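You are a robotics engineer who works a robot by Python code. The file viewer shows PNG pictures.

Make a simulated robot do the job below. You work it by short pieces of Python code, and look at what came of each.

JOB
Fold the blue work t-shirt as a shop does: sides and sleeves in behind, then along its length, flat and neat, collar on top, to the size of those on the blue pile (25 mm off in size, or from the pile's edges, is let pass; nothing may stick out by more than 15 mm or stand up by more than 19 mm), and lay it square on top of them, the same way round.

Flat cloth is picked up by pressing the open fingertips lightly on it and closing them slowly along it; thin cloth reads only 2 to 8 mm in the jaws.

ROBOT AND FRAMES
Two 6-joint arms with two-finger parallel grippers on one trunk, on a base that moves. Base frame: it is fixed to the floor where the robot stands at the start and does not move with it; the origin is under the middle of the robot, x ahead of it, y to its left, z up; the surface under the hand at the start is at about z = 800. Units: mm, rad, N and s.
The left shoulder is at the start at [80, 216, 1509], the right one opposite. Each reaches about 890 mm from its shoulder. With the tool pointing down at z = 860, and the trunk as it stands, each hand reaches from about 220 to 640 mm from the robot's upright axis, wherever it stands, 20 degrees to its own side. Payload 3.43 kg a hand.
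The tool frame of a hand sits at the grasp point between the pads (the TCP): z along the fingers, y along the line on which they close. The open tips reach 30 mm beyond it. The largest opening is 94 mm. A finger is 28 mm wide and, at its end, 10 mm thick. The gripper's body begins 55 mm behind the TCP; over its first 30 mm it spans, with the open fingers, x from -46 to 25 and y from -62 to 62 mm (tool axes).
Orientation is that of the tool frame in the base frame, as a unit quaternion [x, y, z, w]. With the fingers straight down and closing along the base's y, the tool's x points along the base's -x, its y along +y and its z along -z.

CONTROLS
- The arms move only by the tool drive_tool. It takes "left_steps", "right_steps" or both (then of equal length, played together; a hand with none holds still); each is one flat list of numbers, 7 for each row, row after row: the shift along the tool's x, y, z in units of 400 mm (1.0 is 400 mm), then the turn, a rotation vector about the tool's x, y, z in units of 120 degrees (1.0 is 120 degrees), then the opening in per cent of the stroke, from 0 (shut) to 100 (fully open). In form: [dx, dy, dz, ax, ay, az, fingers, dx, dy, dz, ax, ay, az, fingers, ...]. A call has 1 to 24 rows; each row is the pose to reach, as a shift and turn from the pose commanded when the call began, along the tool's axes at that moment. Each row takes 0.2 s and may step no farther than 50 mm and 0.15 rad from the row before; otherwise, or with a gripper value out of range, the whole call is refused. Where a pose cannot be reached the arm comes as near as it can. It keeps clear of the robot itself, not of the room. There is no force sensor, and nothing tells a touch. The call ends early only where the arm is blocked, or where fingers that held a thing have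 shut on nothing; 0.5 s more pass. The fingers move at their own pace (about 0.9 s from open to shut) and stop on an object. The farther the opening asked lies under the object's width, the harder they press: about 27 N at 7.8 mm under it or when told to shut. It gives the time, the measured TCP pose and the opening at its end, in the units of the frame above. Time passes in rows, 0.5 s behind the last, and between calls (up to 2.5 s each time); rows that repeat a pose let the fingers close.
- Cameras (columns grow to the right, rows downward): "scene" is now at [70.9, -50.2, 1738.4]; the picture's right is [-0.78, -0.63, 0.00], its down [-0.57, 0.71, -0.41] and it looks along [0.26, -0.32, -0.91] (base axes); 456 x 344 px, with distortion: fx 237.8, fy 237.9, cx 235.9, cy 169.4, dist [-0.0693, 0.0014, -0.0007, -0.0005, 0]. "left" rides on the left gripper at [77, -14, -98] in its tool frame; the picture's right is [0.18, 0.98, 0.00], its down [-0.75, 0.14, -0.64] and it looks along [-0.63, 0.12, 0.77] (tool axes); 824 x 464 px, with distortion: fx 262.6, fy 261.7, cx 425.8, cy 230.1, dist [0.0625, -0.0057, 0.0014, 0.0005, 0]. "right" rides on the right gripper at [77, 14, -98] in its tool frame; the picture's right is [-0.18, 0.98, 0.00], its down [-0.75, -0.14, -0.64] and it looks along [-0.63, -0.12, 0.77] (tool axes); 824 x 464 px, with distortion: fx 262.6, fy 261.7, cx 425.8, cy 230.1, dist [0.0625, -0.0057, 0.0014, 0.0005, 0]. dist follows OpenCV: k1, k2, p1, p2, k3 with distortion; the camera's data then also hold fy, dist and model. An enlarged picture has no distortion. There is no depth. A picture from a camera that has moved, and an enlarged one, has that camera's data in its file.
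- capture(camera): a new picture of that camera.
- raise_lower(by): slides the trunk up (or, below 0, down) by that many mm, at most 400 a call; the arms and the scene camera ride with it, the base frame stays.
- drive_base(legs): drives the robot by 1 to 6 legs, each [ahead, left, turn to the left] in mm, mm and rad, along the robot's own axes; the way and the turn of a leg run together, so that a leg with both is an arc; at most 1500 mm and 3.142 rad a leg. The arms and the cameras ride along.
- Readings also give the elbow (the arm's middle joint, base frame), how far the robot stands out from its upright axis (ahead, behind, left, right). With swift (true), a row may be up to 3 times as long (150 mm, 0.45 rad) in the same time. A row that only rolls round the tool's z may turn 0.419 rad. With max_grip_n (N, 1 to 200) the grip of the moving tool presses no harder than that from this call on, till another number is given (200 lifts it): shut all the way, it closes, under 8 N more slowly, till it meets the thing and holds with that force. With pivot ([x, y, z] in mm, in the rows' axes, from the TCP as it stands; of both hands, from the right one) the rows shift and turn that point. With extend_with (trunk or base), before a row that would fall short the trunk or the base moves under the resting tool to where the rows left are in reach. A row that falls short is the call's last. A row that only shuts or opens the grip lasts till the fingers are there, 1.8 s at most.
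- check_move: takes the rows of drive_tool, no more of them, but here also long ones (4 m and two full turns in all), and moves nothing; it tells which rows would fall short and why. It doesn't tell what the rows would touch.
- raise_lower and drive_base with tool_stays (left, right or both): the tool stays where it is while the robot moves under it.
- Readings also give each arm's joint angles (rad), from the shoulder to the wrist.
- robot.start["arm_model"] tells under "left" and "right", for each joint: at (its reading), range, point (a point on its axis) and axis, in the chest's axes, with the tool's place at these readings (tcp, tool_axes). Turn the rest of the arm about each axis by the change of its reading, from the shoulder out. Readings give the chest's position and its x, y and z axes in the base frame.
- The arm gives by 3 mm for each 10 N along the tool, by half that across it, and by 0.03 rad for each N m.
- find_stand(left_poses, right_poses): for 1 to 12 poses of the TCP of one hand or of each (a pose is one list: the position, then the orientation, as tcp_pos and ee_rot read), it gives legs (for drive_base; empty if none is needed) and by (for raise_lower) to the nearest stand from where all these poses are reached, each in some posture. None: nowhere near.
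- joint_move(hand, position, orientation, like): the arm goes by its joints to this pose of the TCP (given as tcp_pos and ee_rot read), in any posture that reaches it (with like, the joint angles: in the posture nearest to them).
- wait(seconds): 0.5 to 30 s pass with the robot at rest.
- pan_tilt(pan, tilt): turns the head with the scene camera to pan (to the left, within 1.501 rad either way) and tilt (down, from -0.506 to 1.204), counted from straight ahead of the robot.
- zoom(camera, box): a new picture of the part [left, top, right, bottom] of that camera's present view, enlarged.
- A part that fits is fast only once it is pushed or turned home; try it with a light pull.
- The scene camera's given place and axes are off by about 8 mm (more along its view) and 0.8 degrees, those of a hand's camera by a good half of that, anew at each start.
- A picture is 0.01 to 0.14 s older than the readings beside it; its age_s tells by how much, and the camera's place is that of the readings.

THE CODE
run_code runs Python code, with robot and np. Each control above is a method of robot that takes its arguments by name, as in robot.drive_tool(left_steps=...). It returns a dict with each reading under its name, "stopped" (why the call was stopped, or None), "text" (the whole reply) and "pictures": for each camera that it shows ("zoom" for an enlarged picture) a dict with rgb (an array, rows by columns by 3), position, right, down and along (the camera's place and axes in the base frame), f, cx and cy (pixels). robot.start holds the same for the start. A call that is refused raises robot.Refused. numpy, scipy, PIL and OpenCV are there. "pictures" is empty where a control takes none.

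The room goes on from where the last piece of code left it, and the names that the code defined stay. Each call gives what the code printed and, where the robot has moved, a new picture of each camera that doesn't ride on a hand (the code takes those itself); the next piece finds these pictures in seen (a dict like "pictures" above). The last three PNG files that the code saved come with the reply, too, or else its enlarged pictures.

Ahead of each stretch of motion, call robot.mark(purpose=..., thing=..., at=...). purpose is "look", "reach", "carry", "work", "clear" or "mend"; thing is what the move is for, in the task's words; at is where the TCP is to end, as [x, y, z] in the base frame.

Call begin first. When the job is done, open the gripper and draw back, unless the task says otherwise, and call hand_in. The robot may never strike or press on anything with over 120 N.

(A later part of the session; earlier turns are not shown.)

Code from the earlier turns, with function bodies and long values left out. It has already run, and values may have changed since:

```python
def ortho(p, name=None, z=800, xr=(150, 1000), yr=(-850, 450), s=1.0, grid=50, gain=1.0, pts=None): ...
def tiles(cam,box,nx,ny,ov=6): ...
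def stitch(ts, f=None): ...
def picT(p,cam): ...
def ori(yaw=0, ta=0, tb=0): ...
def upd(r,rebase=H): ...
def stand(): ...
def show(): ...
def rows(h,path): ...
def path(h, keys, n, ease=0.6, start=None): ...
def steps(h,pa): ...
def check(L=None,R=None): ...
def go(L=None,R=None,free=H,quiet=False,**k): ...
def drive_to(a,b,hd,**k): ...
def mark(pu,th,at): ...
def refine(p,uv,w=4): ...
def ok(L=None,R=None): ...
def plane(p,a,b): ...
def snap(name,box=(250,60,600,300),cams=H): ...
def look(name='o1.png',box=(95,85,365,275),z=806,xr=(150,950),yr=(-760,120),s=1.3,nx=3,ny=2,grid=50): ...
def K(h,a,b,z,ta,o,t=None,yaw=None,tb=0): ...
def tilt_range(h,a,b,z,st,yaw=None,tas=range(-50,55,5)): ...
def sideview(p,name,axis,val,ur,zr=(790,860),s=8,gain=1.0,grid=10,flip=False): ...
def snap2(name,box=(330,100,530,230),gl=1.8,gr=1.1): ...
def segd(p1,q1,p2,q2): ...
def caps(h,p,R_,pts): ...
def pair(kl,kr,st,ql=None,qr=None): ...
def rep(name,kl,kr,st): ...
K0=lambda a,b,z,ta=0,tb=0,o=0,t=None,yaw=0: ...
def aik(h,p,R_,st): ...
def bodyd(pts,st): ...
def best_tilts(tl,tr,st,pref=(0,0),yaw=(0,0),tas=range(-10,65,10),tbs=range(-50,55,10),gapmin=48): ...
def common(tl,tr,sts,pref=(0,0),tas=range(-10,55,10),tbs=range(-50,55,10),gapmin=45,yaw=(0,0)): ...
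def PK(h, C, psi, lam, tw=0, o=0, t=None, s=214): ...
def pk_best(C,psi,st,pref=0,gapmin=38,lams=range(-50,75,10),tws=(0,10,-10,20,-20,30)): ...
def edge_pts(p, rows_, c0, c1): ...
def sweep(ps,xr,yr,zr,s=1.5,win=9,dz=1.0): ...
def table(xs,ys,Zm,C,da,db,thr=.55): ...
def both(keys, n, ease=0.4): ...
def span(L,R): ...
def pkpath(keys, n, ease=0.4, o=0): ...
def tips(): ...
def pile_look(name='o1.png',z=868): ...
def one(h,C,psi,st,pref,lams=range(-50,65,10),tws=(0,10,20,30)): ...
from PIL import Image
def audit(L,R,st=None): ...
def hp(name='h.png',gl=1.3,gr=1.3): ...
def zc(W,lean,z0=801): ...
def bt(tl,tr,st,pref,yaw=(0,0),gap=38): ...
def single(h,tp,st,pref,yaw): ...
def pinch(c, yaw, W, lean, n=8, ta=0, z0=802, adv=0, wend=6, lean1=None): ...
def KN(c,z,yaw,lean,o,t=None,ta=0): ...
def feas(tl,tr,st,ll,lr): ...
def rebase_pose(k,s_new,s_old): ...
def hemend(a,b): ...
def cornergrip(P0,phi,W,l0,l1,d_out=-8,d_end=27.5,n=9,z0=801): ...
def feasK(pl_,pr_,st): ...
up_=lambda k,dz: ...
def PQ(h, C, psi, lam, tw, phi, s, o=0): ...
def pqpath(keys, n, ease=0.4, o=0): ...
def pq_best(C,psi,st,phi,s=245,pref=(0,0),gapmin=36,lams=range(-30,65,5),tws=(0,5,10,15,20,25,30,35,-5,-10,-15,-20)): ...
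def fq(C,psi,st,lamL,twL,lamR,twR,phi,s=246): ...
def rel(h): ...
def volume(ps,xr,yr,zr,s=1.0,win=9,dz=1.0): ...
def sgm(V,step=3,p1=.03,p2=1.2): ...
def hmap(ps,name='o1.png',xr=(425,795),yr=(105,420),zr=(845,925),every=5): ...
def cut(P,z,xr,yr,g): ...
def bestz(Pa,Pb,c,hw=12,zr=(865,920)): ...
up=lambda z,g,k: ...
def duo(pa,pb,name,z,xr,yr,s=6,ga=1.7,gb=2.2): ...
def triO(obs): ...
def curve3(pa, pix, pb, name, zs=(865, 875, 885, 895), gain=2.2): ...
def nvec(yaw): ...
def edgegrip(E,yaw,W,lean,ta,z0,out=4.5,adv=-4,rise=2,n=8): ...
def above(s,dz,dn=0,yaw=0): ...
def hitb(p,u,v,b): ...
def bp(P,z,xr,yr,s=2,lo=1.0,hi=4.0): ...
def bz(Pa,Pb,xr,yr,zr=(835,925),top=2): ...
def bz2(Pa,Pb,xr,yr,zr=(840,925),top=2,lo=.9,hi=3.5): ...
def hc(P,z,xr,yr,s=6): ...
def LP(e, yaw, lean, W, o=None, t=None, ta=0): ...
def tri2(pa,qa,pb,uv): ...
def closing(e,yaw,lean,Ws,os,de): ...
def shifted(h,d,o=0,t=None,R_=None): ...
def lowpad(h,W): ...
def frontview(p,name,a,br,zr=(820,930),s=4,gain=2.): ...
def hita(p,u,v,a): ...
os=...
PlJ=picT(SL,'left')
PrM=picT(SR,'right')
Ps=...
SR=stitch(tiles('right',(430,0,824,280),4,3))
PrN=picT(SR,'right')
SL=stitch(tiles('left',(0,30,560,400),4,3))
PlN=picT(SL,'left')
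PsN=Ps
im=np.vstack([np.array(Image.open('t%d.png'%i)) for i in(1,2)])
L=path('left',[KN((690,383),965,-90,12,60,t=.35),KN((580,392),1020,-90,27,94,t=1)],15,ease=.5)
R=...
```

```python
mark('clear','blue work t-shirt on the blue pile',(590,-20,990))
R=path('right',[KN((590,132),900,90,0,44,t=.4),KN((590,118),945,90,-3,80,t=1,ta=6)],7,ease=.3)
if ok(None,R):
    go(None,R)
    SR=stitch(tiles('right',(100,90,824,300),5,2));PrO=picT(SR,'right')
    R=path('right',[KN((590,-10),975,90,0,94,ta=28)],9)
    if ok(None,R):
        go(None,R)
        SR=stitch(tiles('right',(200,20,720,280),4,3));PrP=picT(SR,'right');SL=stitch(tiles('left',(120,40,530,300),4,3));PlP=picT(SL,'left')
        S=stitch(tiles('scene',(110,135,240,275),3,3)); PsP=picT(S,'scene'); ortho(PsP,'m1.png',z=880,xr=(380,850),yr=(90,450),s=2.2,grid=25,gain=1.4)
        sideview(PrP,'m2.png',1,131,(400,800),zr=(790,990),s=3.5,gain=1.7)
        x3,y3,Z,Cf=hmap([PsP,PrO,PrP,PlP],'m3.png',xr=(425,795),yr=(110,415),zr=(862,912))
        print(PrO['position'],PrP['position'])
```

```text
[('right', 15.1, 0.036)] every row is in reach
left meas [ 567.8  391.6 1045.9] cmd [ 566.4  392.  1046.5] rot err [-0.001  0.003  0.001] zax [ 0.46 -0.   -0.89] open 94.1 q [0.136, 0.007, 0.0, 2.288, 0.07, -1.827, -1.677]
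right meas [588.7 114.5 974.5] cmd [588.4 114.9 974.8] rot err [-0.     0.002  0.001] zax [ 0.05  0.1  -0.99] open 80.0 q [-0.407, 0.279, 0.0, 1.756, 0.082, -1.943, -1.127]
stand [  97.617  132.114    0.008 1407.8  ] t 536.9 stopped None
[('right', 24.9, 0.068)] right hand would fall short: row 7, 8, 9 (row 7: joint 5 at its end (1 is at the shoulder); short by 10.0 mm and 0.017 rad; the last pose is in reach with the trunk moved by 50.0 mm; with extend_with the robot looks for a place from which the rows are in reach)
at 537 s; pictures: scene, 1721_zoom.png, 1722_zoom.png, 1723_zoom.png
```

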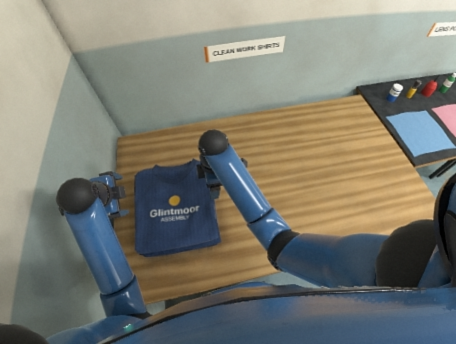

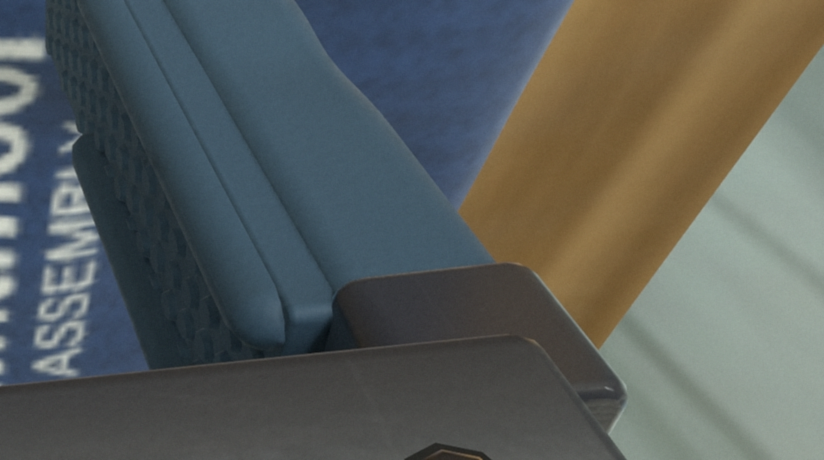

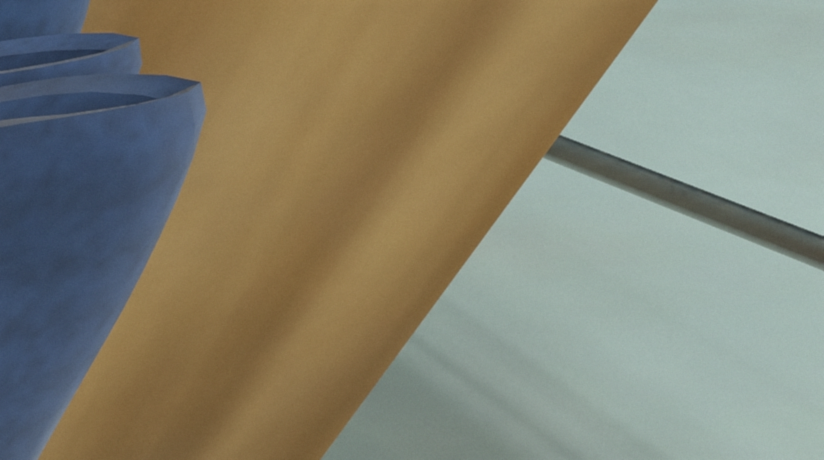

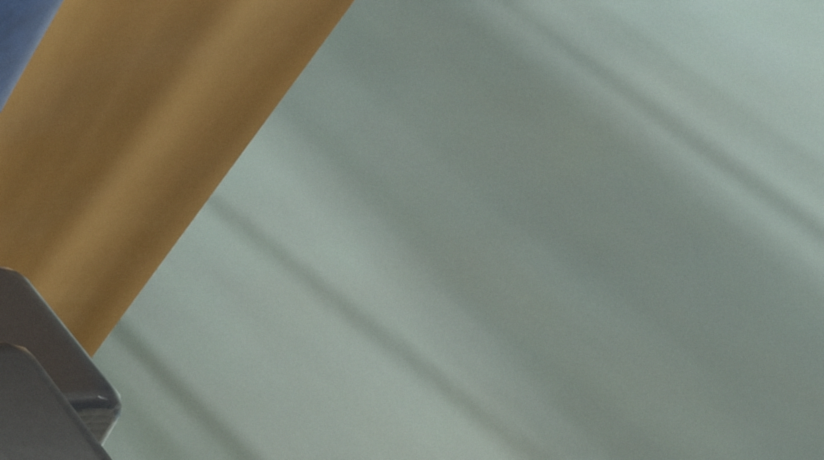

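```python
R=path('right',[KN((590,-15),965,90,-10,94,ta=24)],9)
if ok(None,R):
    go(None,R)
    SR=stitch(tiles('right',(200,20,760,280),4,3));PrP=picT(SR,'right');SL=stitch(tiles('left',(120,40,530,300),4,3));PlP=picT(SL,'left')
    S=stitch(tiles('scene',(110,135,240,275),3,3)); PsP=picT(S,'scene'); ortho(PsP,'m1.png',z=880,xr=(380,850),yr=(90,450),s=2.2,grid=25,gain=1.4)
    sideview(PrP,'m2.png',1,131,(400,800),zr=(790,990),s=3.5,gain=1.7)
    x3,y3,Z,Cf=hmap([PsP,PrO,PrP,PlP],'m3.png',xr=(425,795),yr=(110,415),zr=(862,912))
    print(PrO['position'],PrP['position'])
```

```text
[('right', 25.2, 0.06)] every row is in reach
left meas [ 567.8  391.6 1045.8] cmd [ 567.8  391.6 1045.9] rot err [0. 0. 0.] zax [ 0.46 -0.   -0.89] open 94.1 q [0.136, 0.007, 0.0, 2.288, 0.07, -1.826, -1.677]
right meas [585.  -26.8 992.1] cmd [585.2 -27.2 992. ] rot err [-0.     0.002 -0.004] zax [ 0.16  0.41 -0.9 ] open 94.1 q [0.08, 0.119, 0.0, 1.969, 0.457, -1.909, -1.485]
stand [  97.601  132.213    0.008 1407.8  ] t 539.1 stopped None
      409  394  379  364  349  334  319  304  289  274  259  244  229  214  199  184  169  154  139  124
 789   52   51   14   16   16    .   57   16   16   17   47   37   41   43   57   38   56   56   35   50
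 774   45   32   52   14   17   12   13   53   57   31   48   29   44   52   27   33   32   59   26   49
 759   38   43   17   17   17   53   57   57   56   59   40   42   40   11   59   59   59   39   39   37
 744   59   37   18   17   29   27   39   16   52   53   14   58   56   56   47   56   30   30   24   50
 729   44   43   15   12   29   28   27   24   19   19   18   24   21   24   51   58   31   31   32   26
 714   29   40   16   32   31   29   27   23   22   17   17   18   22   35   53   59   33   32   33   30
 699   16   39   11   32   31   31   29   26   24   23   20   34   35   46   47   34   33   33   34   33
 684   10   39   33   32   36   36   33   29   25   24   23   24   34   25   41   32   41   10   35   35
 669   13   40   15   17   17   35   36   33   29   25   23   23   25   26   14   30   31   45   35   35
 654   35   40   32   30   17   35   35   33   29   25   23   23   24   26   28   29   29   33   35   37
 639   34   12   33   36   14   34   33   30   27   27   38   38   25   27   28   28   29   30   33   33
 624   32   37   33   33   21   33   32   29   27   27   28   29   28   29   29   29   28   28   30   57
 609   13   38   18   18   50   36   31   28   27   27   29   31   32   32   32   30   29   28   29   32
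 594   15   39   22   19   51   36   35   28   27   28   29   31   33   34   33   31   32   32   24   35
 579   34   38   36   17   38   22   37   33   30   28   31   30   21   34   34   33   34   33   34   54
 564   14   39   37   47   37   13   38   24   36   32   32   29   29   33   33   34   34   33   33   56
 549   10   19   18   16   15   11   25   37   36   36   57   29   29   29   32   34   13   15   37   29
 534   10   43   24   48   21   11   24   40   40   42   35   35   37   33   34   35   33   25   14   11
 519   16   42   23   33   20   21   24   23   42   39   49   35   36   56   52   28   20   22   20   18
 504   20   42   28   34   19   38   37   21   11   10   51   29   41   21   52   27   20   27   19   14
 489   36   42   51   19   23   50   21   19   49   50   55   53   42   28   33   22   20   24   55   13
 474   36   41   36   24   23   37   25   19   47   17   58   53   28   52   52   19   18   35   56   20
 459   36   41   35   27   22   39   40   37   45   18   20   41   22   57   51   33   12   38   11   19
 444   45   10   14   33   35   50   46   36   36   34   34   33   22   20   38   13   16   49   29   16
 429   52   55   10   34   15   14   14   50   47   17   12   28   18   10   17   20   12   22   24   53
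[ 570.53194962   31.6153769  1063.32154483] [ 560.80564913 -133.05483744 1048.8395104 ]
at 539 s; pictures: scene, m1.png, m2.png, m3.png
```

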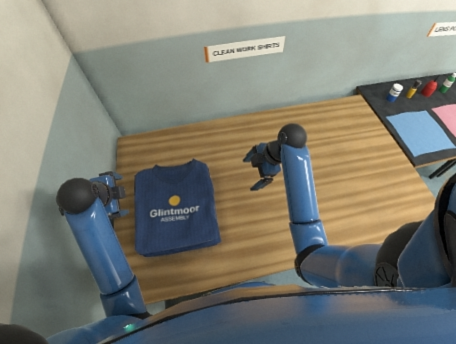

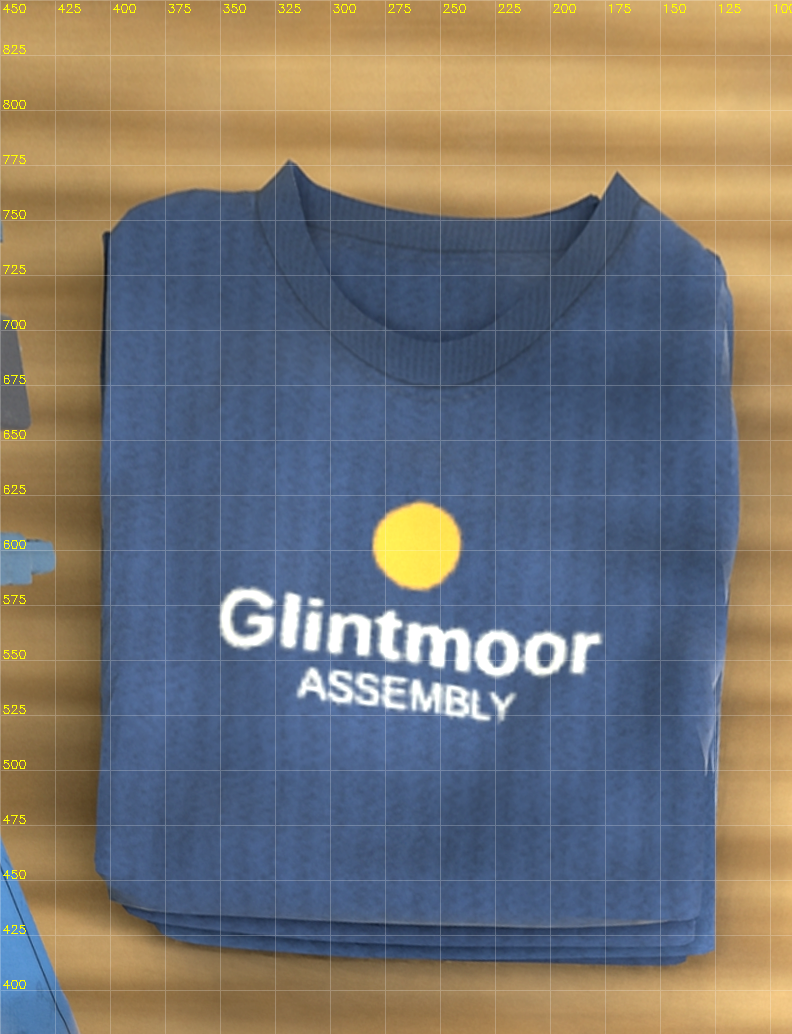

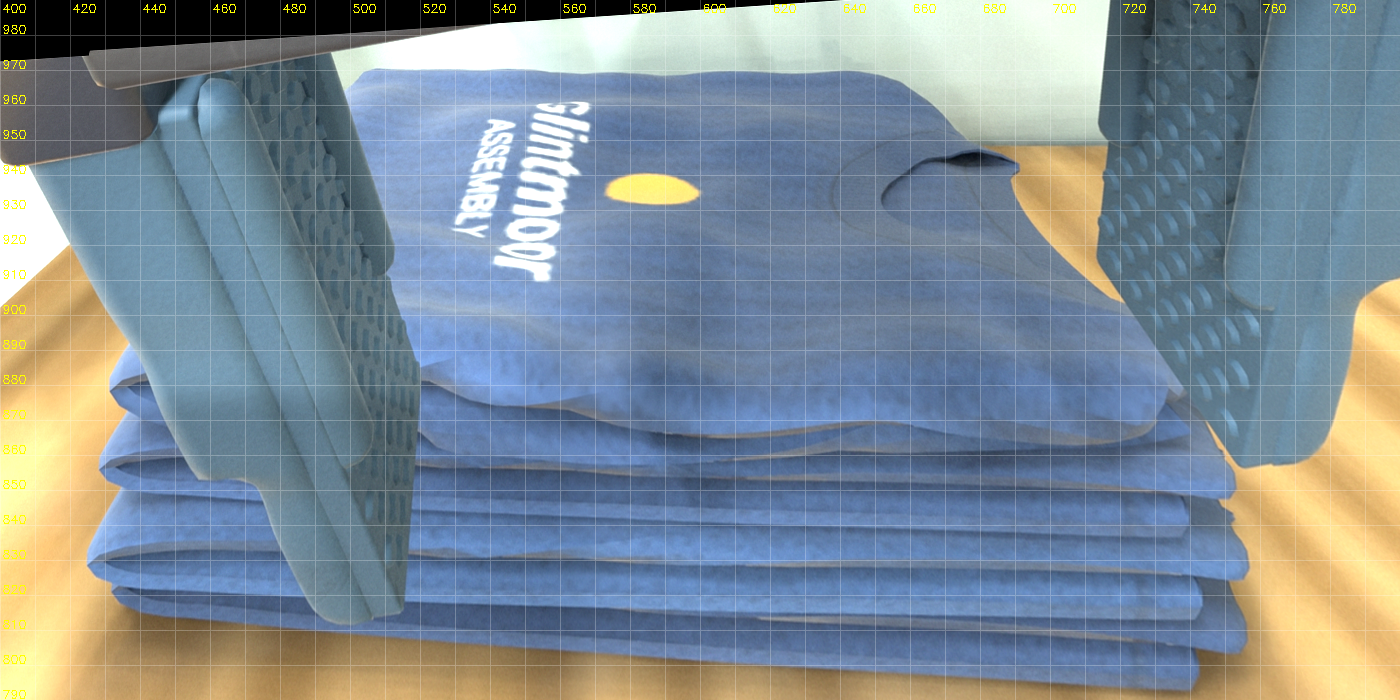

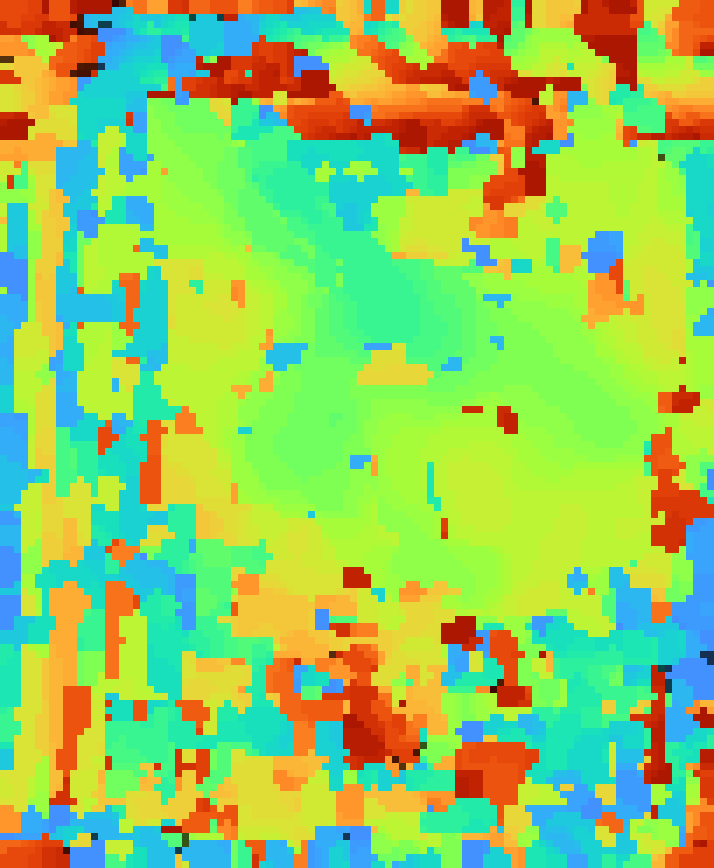

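```python
sideview(PrO,'t1.png',1,133,(410,790),zr=(830,930),s=4,gain=1.7)
SL=stitch(tiles('left',(180,200,470,300),3,1));PlQ=picT(SL,'left')
sideview(PlQ,'t2.png',1,138,(410,790),zr=(830,930),s=4,gain=1.7)
sideview(PlP,'t3.png',1,401,(410,790),zr=(830,930),s=4,gain=2.3)
im=np.vstack([np.array(Image.open('t%d.png'%i)) for i in(1,2,3)]);[os.remove('t%d.png'%i) for i in(1,2,3)];Image.fromarray(im).save('m1.png')
x3,y3,Z,Cf=hmap([PsP,PrO],'m3.png',xr=(430,560),yr=(130,260),zr=(868,912),every=3)
duo(PsP,PlP,'m2.png',868,(700,810),(150,420),s=2.8,gb=2.0)
```

```text
254  245  236  227  218  209  200  191  182  173  164  155  146  137
 554   31   29   29   29   30   30   33   34   35   36   31   32   33   33
 545   33   30   30   30   30   31   32   33   35   36    .   35   35   37
 536   35   35   34   31   31   32   51    .   37    .   51   51   25    .
 527   43   27   20   20   57   58   51   53    .   53   17   53   22   23
 518   44   32   21    .    .    .   51   53   16   52   20    .   21   25
 509   54   35   56    .    .    .   24    .    .   18    .   49   21   46
 500   39    .   18    .    .   25   26   49   37   18   21   40   40   43
 491   54   19   19   17    .   26   20    .    .   18   19   54   40   41
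 482   56   53   52   19    .    .    .   53   53   53   18   54   55   41
 473    .    .    .   34    .    .   52   53   53   53   53   53   39   39
 464   57   57    .    .   21   21   52   53   35   35   35   53   38   38
 455   55   56    .    .   21   21   22   20   34   34   34   34   34   39
 446   55   55   21   21   22   21   23   16   19   33   33   34   34   29
 437   53   54   23   22   22   22   24   21   32   31   31   31   35   38
at 539 s; pictures: m1.png, m3.png, m2.png
```

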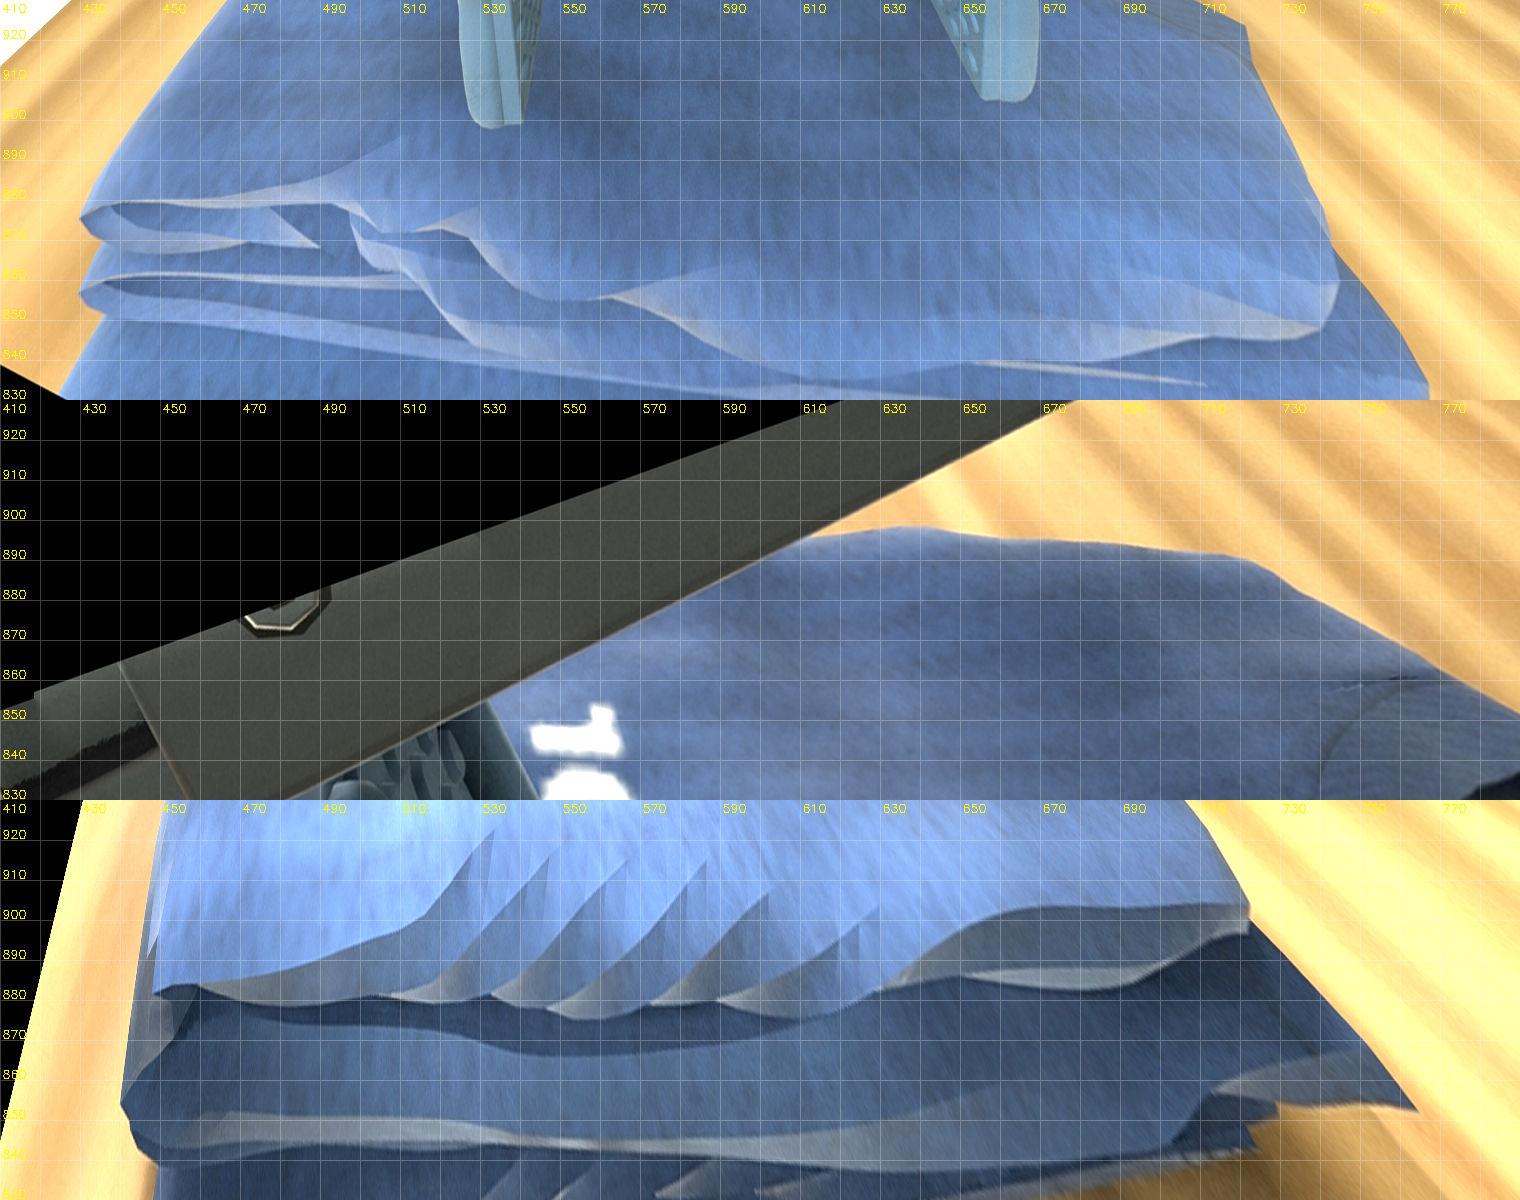

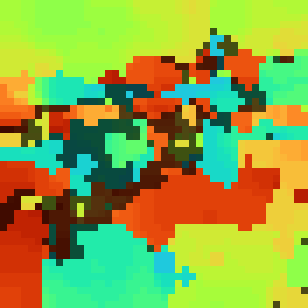

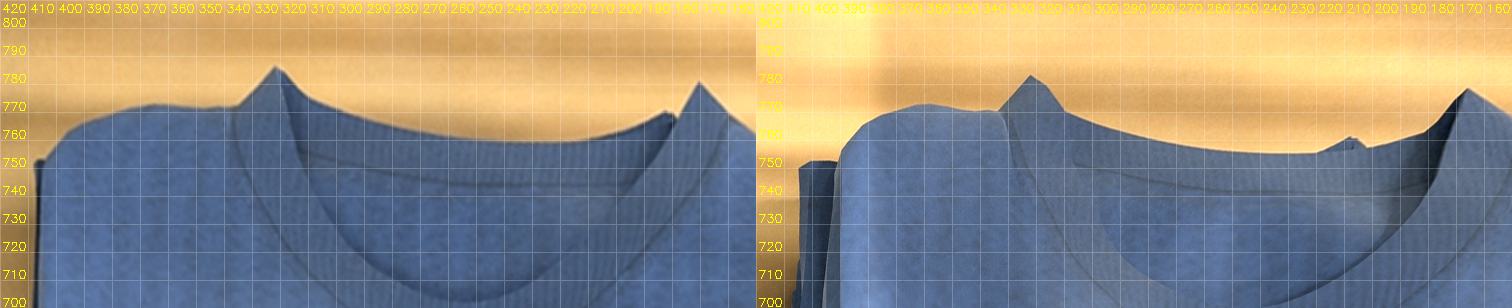

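Request:
hand_in()

```text
Handed in.
```

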